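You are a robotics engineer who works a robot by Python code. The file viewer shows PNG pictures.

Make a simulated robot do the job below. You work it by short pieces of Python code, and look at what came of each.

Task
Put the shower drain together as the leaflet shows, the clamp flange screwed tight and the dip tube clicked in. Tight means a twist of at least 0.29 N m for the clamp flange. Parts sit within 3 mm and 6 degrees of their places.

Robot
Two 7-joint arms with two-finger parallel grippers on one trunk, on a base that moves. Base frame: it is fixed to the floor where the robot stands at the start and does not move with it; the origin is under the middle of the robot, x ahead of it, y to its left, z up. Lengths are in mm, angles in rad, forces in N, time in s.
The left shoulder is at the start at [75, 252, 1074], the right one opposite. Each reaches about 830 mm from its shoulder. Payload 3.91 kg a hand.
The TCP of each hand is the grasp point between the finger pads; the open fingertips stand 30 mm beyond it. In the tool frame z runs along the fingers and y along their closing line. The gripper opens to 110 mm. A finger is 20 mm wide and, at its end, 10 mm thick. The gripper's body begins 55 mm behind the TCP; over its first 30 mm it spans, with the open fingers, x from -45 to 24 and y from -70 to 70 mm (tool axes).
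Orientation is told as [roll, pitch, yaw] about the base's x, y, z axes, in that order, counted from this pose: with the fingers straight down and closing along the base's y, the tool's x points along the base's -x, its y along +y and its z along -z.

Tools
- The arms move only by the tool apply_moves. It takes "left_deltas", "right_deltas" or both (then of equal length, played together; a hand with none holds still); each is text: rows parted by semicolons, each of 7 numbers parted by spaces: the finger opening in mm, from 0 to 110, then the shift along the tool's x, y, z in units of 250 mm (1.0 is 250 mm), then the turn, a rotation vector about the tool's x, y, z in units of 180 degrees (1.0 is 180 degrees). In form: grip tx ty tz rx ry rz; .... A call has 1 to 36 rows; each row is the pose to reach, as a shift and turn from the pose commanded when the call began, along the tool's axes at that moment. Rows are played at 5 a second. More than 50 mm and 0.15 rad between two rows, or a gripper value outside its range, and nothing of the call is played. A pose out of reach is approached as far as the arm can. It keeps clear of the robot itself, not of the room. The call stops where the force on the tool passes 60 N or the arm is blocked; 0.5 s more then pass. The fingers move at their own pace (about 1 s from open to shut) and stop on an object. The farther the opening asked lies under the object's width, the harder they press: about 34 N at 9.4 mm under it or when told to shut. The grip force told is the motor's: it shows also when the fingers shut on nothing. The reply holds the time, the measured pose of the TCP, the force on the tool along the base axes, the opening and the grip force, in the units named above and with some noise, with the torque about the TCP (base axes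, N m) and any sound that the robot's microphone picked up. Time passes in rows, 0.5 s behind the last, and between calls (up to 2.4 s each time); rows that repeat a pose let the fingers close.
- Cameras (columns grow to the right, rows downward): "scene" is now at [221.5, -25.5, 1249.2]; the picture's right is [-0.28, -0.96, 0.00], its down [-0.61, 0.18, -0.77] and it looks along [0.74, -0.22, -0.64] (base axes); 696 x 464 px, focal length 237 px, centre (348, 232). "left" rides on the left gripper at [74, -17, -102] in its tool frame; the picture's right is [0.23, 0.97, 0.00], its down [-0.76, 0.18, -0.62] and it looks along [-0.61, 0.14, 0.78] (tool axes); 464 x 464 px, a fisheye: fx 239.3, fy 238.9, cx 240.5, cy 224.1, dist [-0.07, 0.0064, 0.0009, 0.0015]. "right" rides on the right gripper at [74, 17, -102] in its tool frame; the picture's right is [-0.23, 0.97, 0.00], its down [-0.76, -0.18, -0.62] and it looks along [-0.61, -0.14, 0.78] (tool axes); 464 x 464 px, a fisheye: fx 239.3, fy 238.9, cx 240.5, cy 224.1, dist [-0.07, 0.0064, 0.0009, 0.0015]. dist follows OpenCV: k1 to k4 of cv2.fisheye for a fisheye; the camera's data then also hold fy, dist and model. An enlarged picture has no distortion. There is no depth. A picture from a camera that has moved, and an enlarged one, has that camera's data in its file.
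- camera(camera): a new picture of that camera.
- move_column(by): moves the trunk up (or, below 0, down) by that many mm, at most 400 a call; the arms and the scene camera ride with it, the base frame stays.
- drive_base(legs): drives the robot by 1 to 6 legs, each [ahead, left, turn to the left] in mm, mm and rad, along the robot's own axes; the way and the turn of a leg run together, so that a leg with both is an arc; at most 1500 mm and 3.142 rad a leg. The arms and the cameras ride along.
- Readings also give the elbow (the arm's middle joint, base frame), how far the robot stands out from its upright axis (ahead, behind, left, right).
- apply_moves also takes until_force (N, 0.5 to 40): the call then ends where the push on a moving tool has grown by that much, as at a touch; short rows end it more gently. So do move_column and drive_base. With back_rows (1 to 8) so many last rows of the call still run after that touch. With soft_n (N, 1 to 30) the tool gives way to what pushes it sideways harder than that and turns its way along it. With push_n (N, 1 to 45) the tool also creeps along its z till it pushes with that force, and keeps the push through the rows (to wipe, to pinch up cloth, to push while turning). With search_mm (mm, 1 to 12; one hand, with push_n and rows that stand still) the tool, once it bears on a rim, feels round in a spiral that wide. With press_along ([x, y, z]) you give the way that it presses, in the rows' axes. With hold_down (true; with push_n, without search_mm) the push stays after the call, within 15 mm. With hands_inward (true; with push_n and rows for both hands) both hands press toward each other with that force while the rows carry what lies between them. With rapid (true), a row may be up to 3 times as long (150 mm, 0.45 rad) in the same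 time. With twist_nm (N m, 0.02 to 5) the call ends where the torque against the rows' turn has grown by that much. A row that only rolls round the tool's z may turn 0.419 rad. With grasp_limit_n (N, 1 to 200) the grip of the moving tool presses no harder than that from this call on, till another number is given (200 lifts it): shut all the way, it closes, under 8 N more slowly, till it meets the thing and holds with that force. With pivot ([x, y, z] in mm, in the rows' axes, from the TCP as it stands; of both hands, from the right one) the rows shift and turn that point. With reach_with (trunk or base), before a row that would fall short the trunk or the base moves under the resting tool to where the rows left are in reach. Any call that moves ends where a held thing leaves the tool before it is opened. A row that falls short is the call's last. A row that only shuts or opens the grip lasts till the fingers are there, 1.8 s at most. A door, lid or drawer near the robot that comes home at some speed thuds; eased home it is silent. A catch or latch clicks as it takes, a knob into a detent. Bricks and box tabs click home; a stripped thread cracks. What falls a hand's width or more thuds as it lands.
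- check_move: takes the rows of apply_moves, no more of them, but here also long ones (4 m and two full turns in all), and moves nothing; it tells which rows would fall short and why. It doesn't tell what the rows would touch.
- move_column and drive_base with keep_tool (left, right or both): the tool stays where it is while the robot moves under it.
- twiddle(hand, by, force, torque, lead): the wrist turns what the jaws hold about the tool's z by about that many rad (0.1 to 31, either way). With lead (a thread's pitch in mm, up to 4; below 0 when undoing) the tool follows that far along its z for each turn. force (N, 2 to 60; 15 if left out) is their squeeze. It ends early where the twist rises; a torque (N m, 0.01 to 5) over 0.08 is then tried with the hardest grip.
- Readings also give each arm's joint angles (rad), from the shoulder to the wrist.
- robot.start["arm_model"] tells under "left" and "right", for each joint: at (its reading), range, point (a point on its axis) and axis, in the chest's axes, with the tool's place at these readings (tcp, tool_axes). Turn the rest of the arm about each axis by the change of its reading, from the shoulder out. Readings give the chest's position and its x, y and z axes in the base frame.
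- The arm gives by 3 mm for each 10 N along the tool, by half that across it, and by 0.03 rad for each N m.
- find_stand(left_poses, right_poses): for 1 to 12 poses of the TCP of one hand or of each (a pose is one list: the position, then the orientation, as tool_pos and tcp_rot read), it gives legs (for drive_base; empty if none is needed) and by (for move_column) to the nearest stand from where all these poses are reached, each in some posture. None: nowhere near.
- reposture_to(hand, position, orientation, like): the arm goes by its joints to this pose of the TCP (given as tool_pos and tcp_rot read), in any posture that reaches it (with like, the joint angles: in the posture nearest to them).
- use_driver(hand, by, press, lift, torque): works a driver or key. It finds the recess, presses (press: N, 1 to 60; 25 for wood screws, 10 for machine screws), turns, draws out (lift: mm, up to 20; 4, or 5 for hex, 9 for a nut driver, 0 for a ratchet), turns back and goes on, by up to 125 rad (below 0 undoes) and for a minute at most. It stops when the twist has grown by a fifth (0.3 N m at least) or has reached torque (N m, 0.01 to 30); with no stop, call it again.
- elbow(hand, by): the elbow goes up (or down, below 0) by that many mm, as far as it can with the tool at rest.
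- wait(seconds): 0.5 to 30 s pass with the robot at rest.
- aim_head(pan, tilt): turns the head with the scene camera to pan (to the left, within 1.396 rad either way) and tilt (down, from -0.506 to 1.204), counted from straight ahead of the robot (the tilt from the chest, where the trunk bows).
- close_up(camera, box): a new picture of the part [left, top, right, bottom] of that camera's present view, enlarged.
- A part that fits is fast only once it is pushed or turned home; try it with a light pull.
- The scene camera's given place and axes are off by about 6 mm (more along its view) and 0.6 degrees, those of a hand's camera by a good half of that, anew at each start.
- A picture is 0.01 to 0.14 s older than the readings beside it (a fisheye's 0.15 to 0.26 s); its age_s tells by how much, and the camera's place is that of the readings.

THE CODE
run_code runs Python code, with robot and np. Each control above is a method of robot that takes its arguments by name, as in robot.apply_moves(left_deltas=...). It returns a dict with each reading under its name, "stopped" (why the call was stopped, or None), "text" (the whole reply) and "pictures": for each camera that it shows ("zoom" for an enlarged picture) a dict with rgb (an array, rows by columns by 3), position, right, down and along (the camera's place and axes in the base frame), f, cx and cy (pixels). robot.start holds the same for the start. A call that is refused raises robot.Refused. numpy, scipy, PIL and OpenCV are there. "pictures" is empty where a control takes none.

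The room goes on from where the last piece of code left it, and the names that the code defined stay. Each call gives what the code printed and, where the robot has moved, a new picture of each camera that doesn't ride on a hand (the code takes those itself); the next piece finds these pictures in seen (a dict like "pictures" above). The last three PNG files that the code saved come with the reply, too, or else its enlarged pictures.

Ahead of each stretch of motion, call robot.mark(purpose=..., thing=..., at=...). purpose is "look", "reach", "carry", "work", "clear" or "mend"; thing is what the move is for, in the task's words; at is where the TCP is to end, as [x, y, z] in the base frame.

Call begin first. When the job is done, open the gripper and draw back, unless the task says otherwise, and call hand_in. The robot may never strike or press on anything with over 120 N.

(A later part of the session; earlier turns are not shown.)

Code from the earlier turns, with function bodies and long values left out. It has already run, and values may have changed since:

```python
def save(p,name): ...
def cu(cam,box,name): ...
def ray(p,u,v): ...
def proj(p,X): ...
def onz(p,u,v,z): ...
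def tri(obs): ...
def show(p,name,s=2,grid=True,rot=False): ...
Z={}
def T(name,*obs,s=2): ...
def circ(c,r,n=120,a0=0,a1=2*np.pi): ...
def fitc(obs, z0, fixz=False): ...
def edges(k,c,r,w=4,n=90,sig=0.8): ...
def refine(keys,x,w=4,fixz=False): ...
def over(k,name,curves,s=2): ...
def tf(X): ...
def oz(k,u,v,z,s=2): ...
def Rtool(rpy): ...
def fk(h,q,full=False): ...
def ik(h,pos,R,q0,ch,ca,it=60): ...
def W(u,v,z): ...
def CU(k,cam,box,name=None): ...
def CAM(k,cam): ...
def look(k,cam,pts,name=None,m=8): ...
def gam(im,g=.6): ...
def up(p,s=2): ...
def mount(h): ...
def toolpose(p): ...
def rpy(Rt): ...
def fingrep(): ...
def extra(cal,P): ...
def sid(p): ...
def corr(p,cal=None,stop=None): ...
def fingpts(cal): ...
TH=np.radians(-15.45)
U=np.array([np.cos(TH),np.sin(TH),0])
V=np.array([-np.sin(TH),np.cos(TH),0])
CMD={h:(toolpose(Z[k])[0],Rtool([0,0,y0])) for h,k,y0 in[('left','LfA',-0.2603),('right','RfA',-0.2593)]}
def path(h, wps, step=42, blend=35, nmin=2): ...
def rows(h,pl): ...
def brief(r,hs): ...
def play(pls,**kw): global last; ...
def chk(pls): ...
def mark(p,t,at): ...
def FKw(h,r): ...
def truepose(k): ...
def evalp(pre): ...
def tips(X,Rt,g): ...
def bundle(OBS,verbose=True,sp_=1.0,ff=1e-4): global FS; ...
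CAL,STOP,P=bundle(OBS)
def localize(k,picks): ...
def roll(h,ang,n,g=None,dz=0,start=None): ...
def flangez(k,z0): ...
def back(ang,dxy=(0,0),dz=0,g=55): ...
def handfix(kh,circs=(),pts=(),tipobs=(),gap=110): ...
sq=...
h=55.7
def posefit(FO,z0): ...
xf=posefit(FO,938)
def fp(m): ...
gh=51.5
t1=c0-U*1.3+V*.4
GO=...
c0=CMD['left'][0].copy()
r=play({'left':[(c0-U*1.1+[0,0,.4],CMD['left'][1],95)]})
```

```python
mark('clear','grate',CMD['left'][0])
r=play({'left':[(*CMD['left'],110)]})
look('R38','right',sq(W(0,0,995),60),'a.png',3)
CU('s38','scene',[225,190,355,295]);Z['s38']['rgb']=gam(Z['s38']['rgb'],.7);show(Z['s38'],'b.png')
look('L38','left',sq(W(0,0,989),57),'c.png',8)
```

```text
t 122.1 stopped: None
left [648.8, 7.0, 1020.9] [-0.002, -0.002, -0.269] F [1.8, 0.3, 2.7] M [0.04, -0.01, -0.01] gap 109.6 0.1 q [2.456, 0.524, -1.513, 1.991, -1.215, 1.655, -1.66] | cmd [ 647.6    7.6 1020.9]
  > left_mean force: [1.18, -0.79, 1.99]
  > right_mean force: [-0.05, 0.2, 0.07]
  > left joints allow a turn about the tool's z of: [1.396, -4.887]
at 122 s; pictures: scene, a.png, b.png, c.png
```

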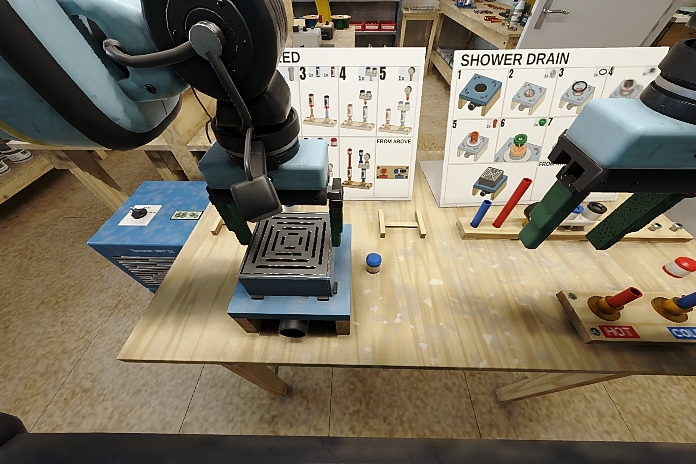

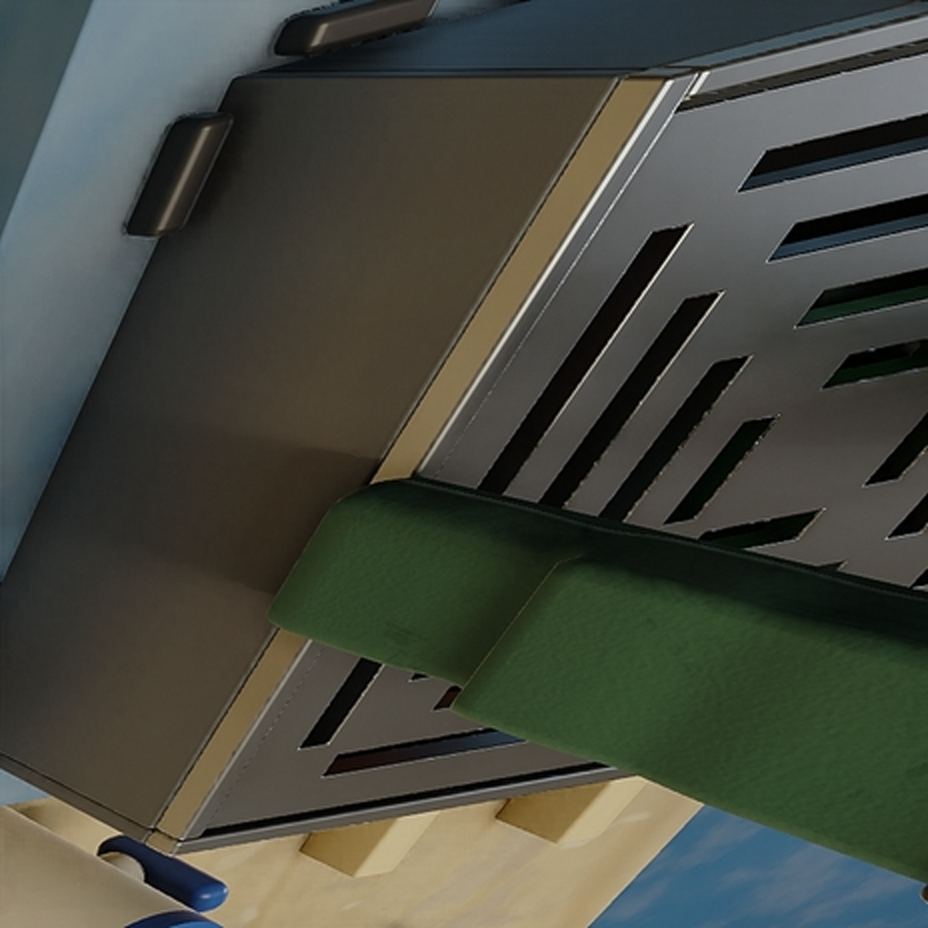

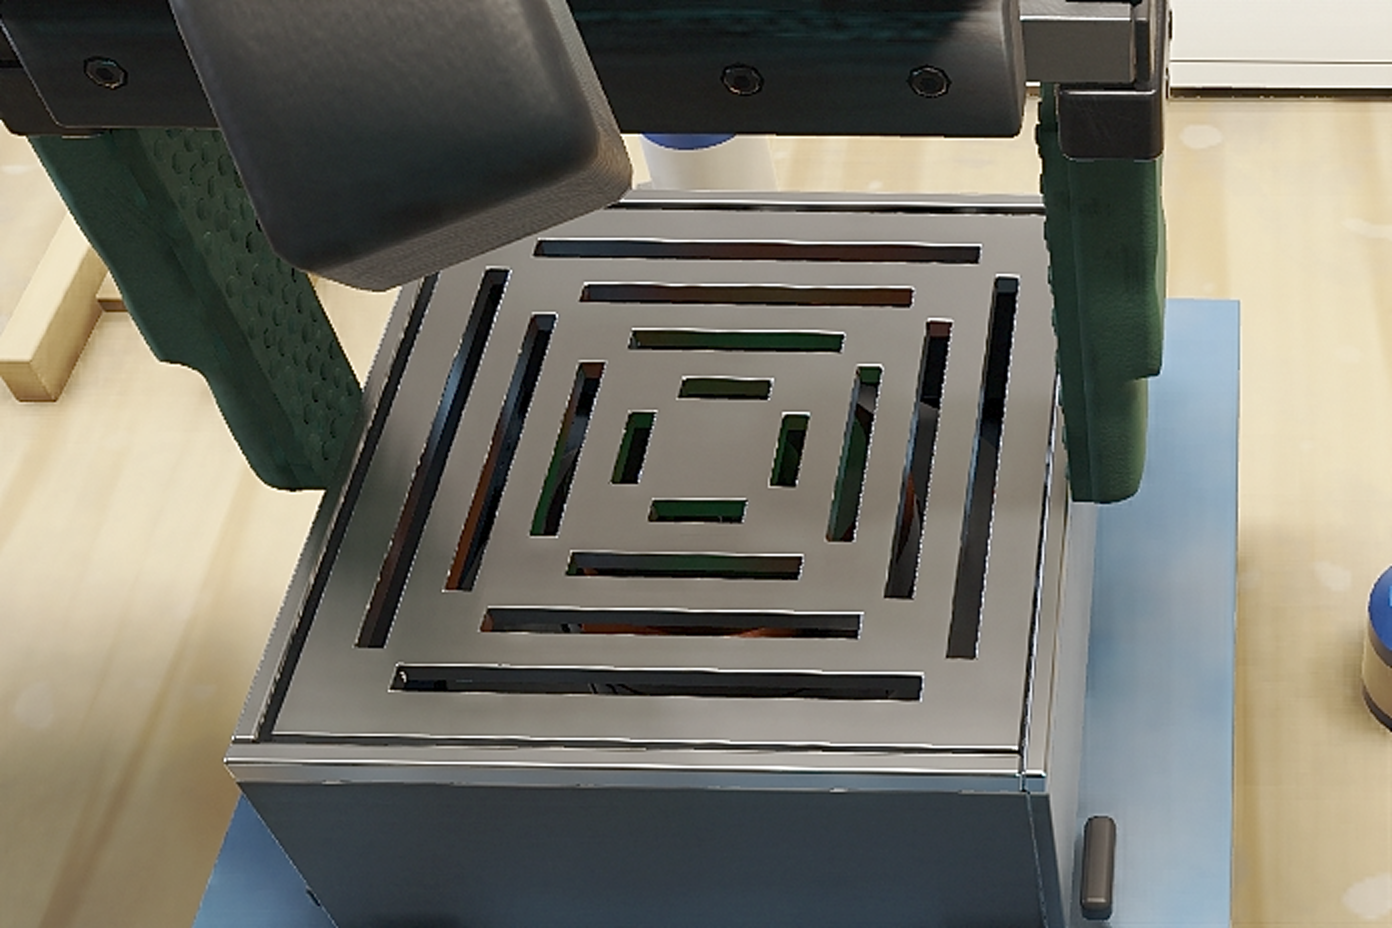

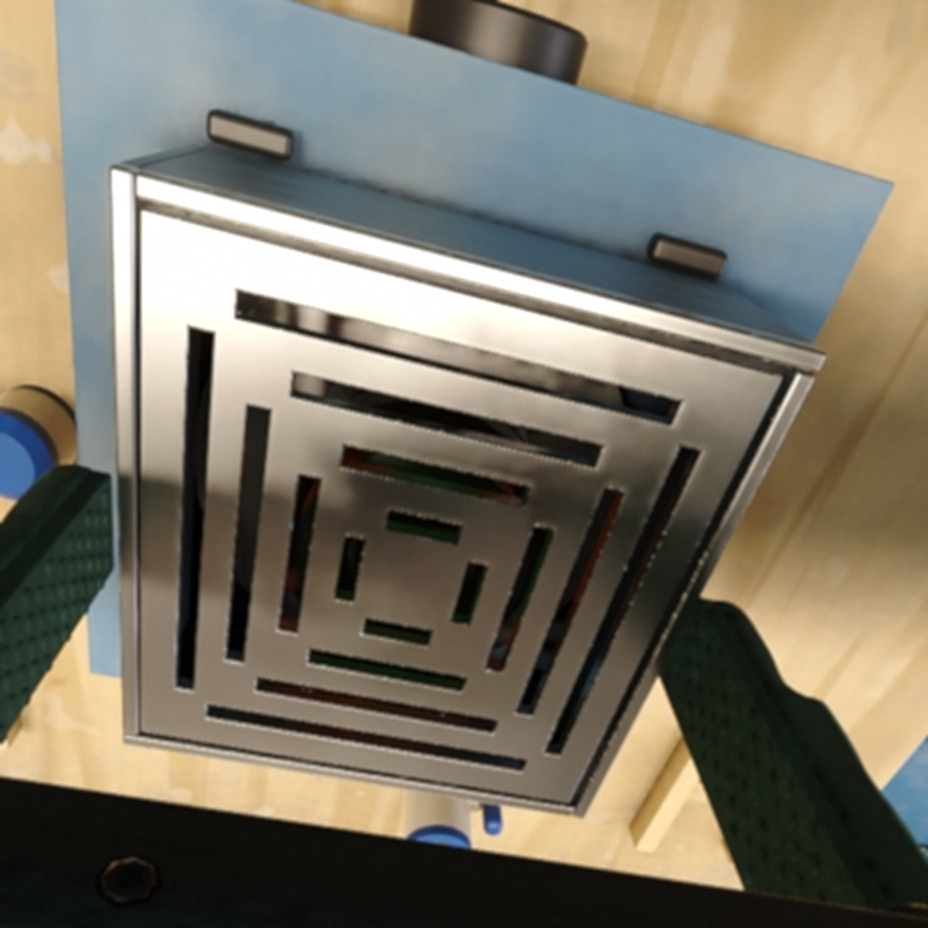

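```python
end=W(-10,170,1085)
mark('clear','grate',end)
r=play({'left':path('left',[(CMD['left'][0]+[0,0,50],None,110),(end,None,110)],blend=25,step=38)})
CU('s39','scene',[210,190,370,345]);over('s39','a.png',[sq(W(0,0,989),55.7),sq(W(0,0,989),51.5)])
CU('s40','scene',[170,40,696,370],'b.png')
```

```text
t 124.1 stopped: None
left [684.6, 174.3, 1081.8] [-0.003, -0.002, -0.271] F [-0.4, -0.4, 0.3] M [-0.02, -0.03, 0.02] gap 109.7 0.1 q [2.538, 0.984, -1.412, 2.04, -1.117, 1.897, -1.998] | cmd [ 685.   173.5 1085. ]
  > left joints allow a turn about the tool's z of: [1.047, -5.061]
at 124 s; pictures: scene, a.png, b.png
```

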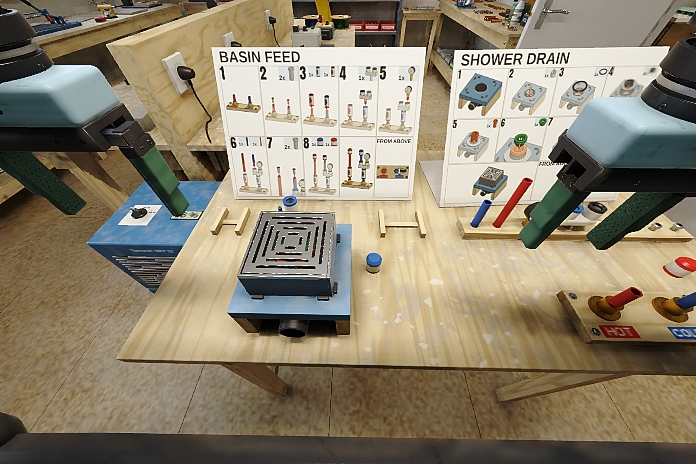

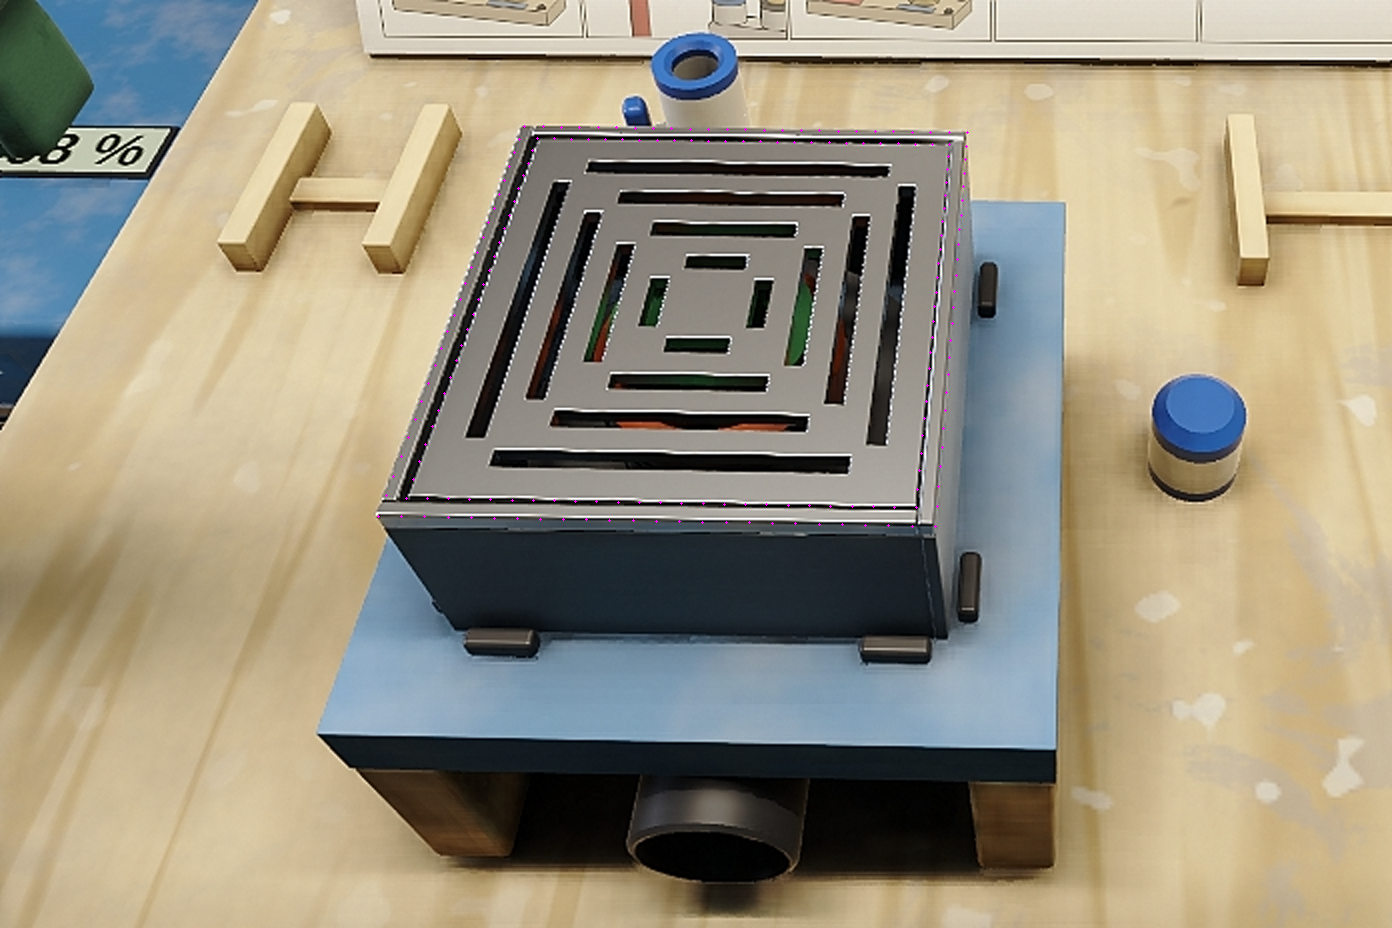

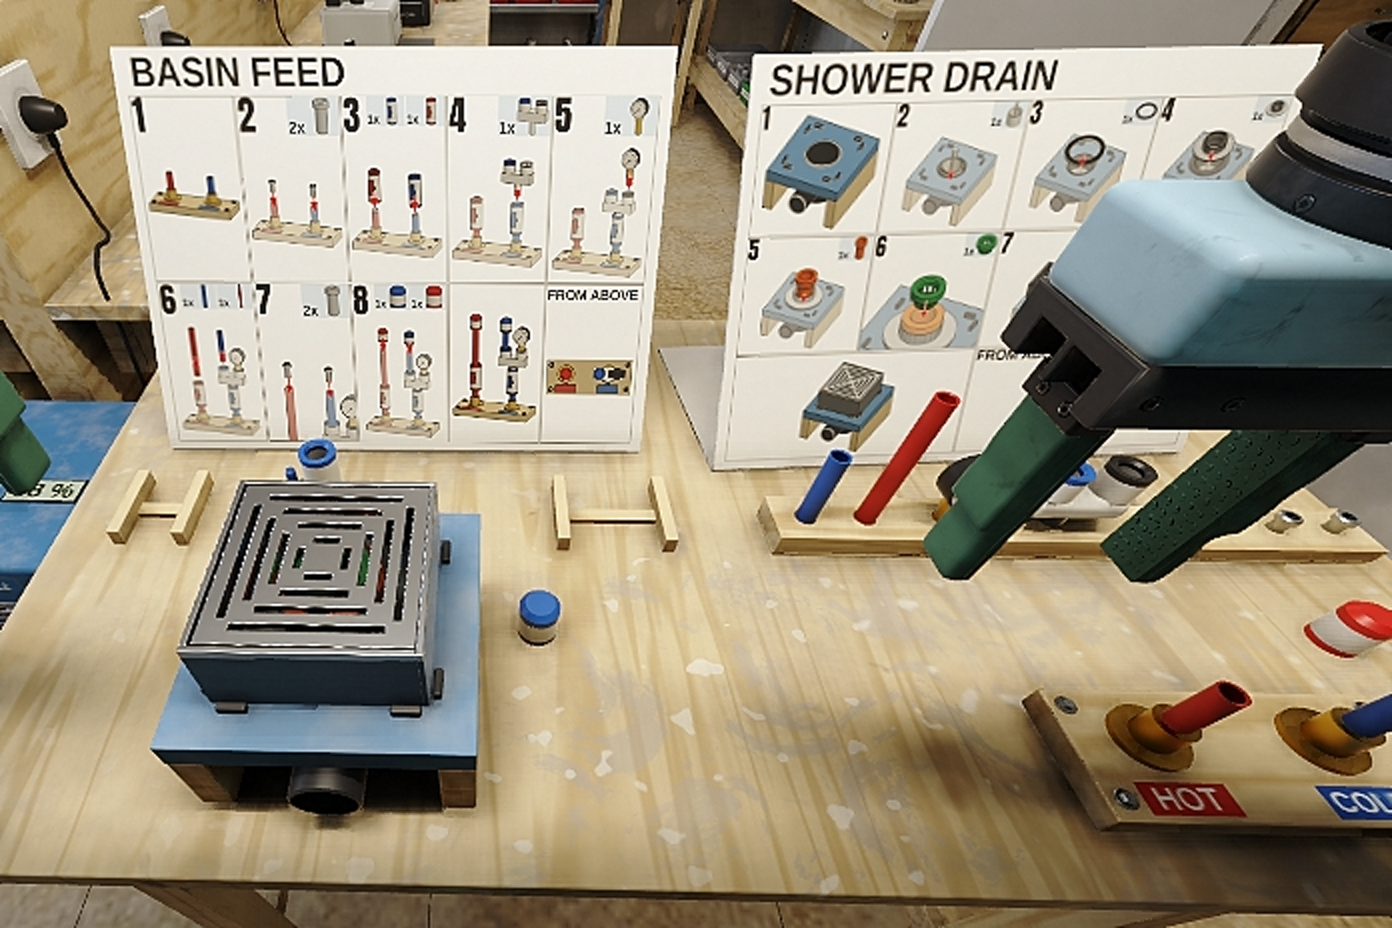

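Request:
hand_in()

```text
Handed in.
```

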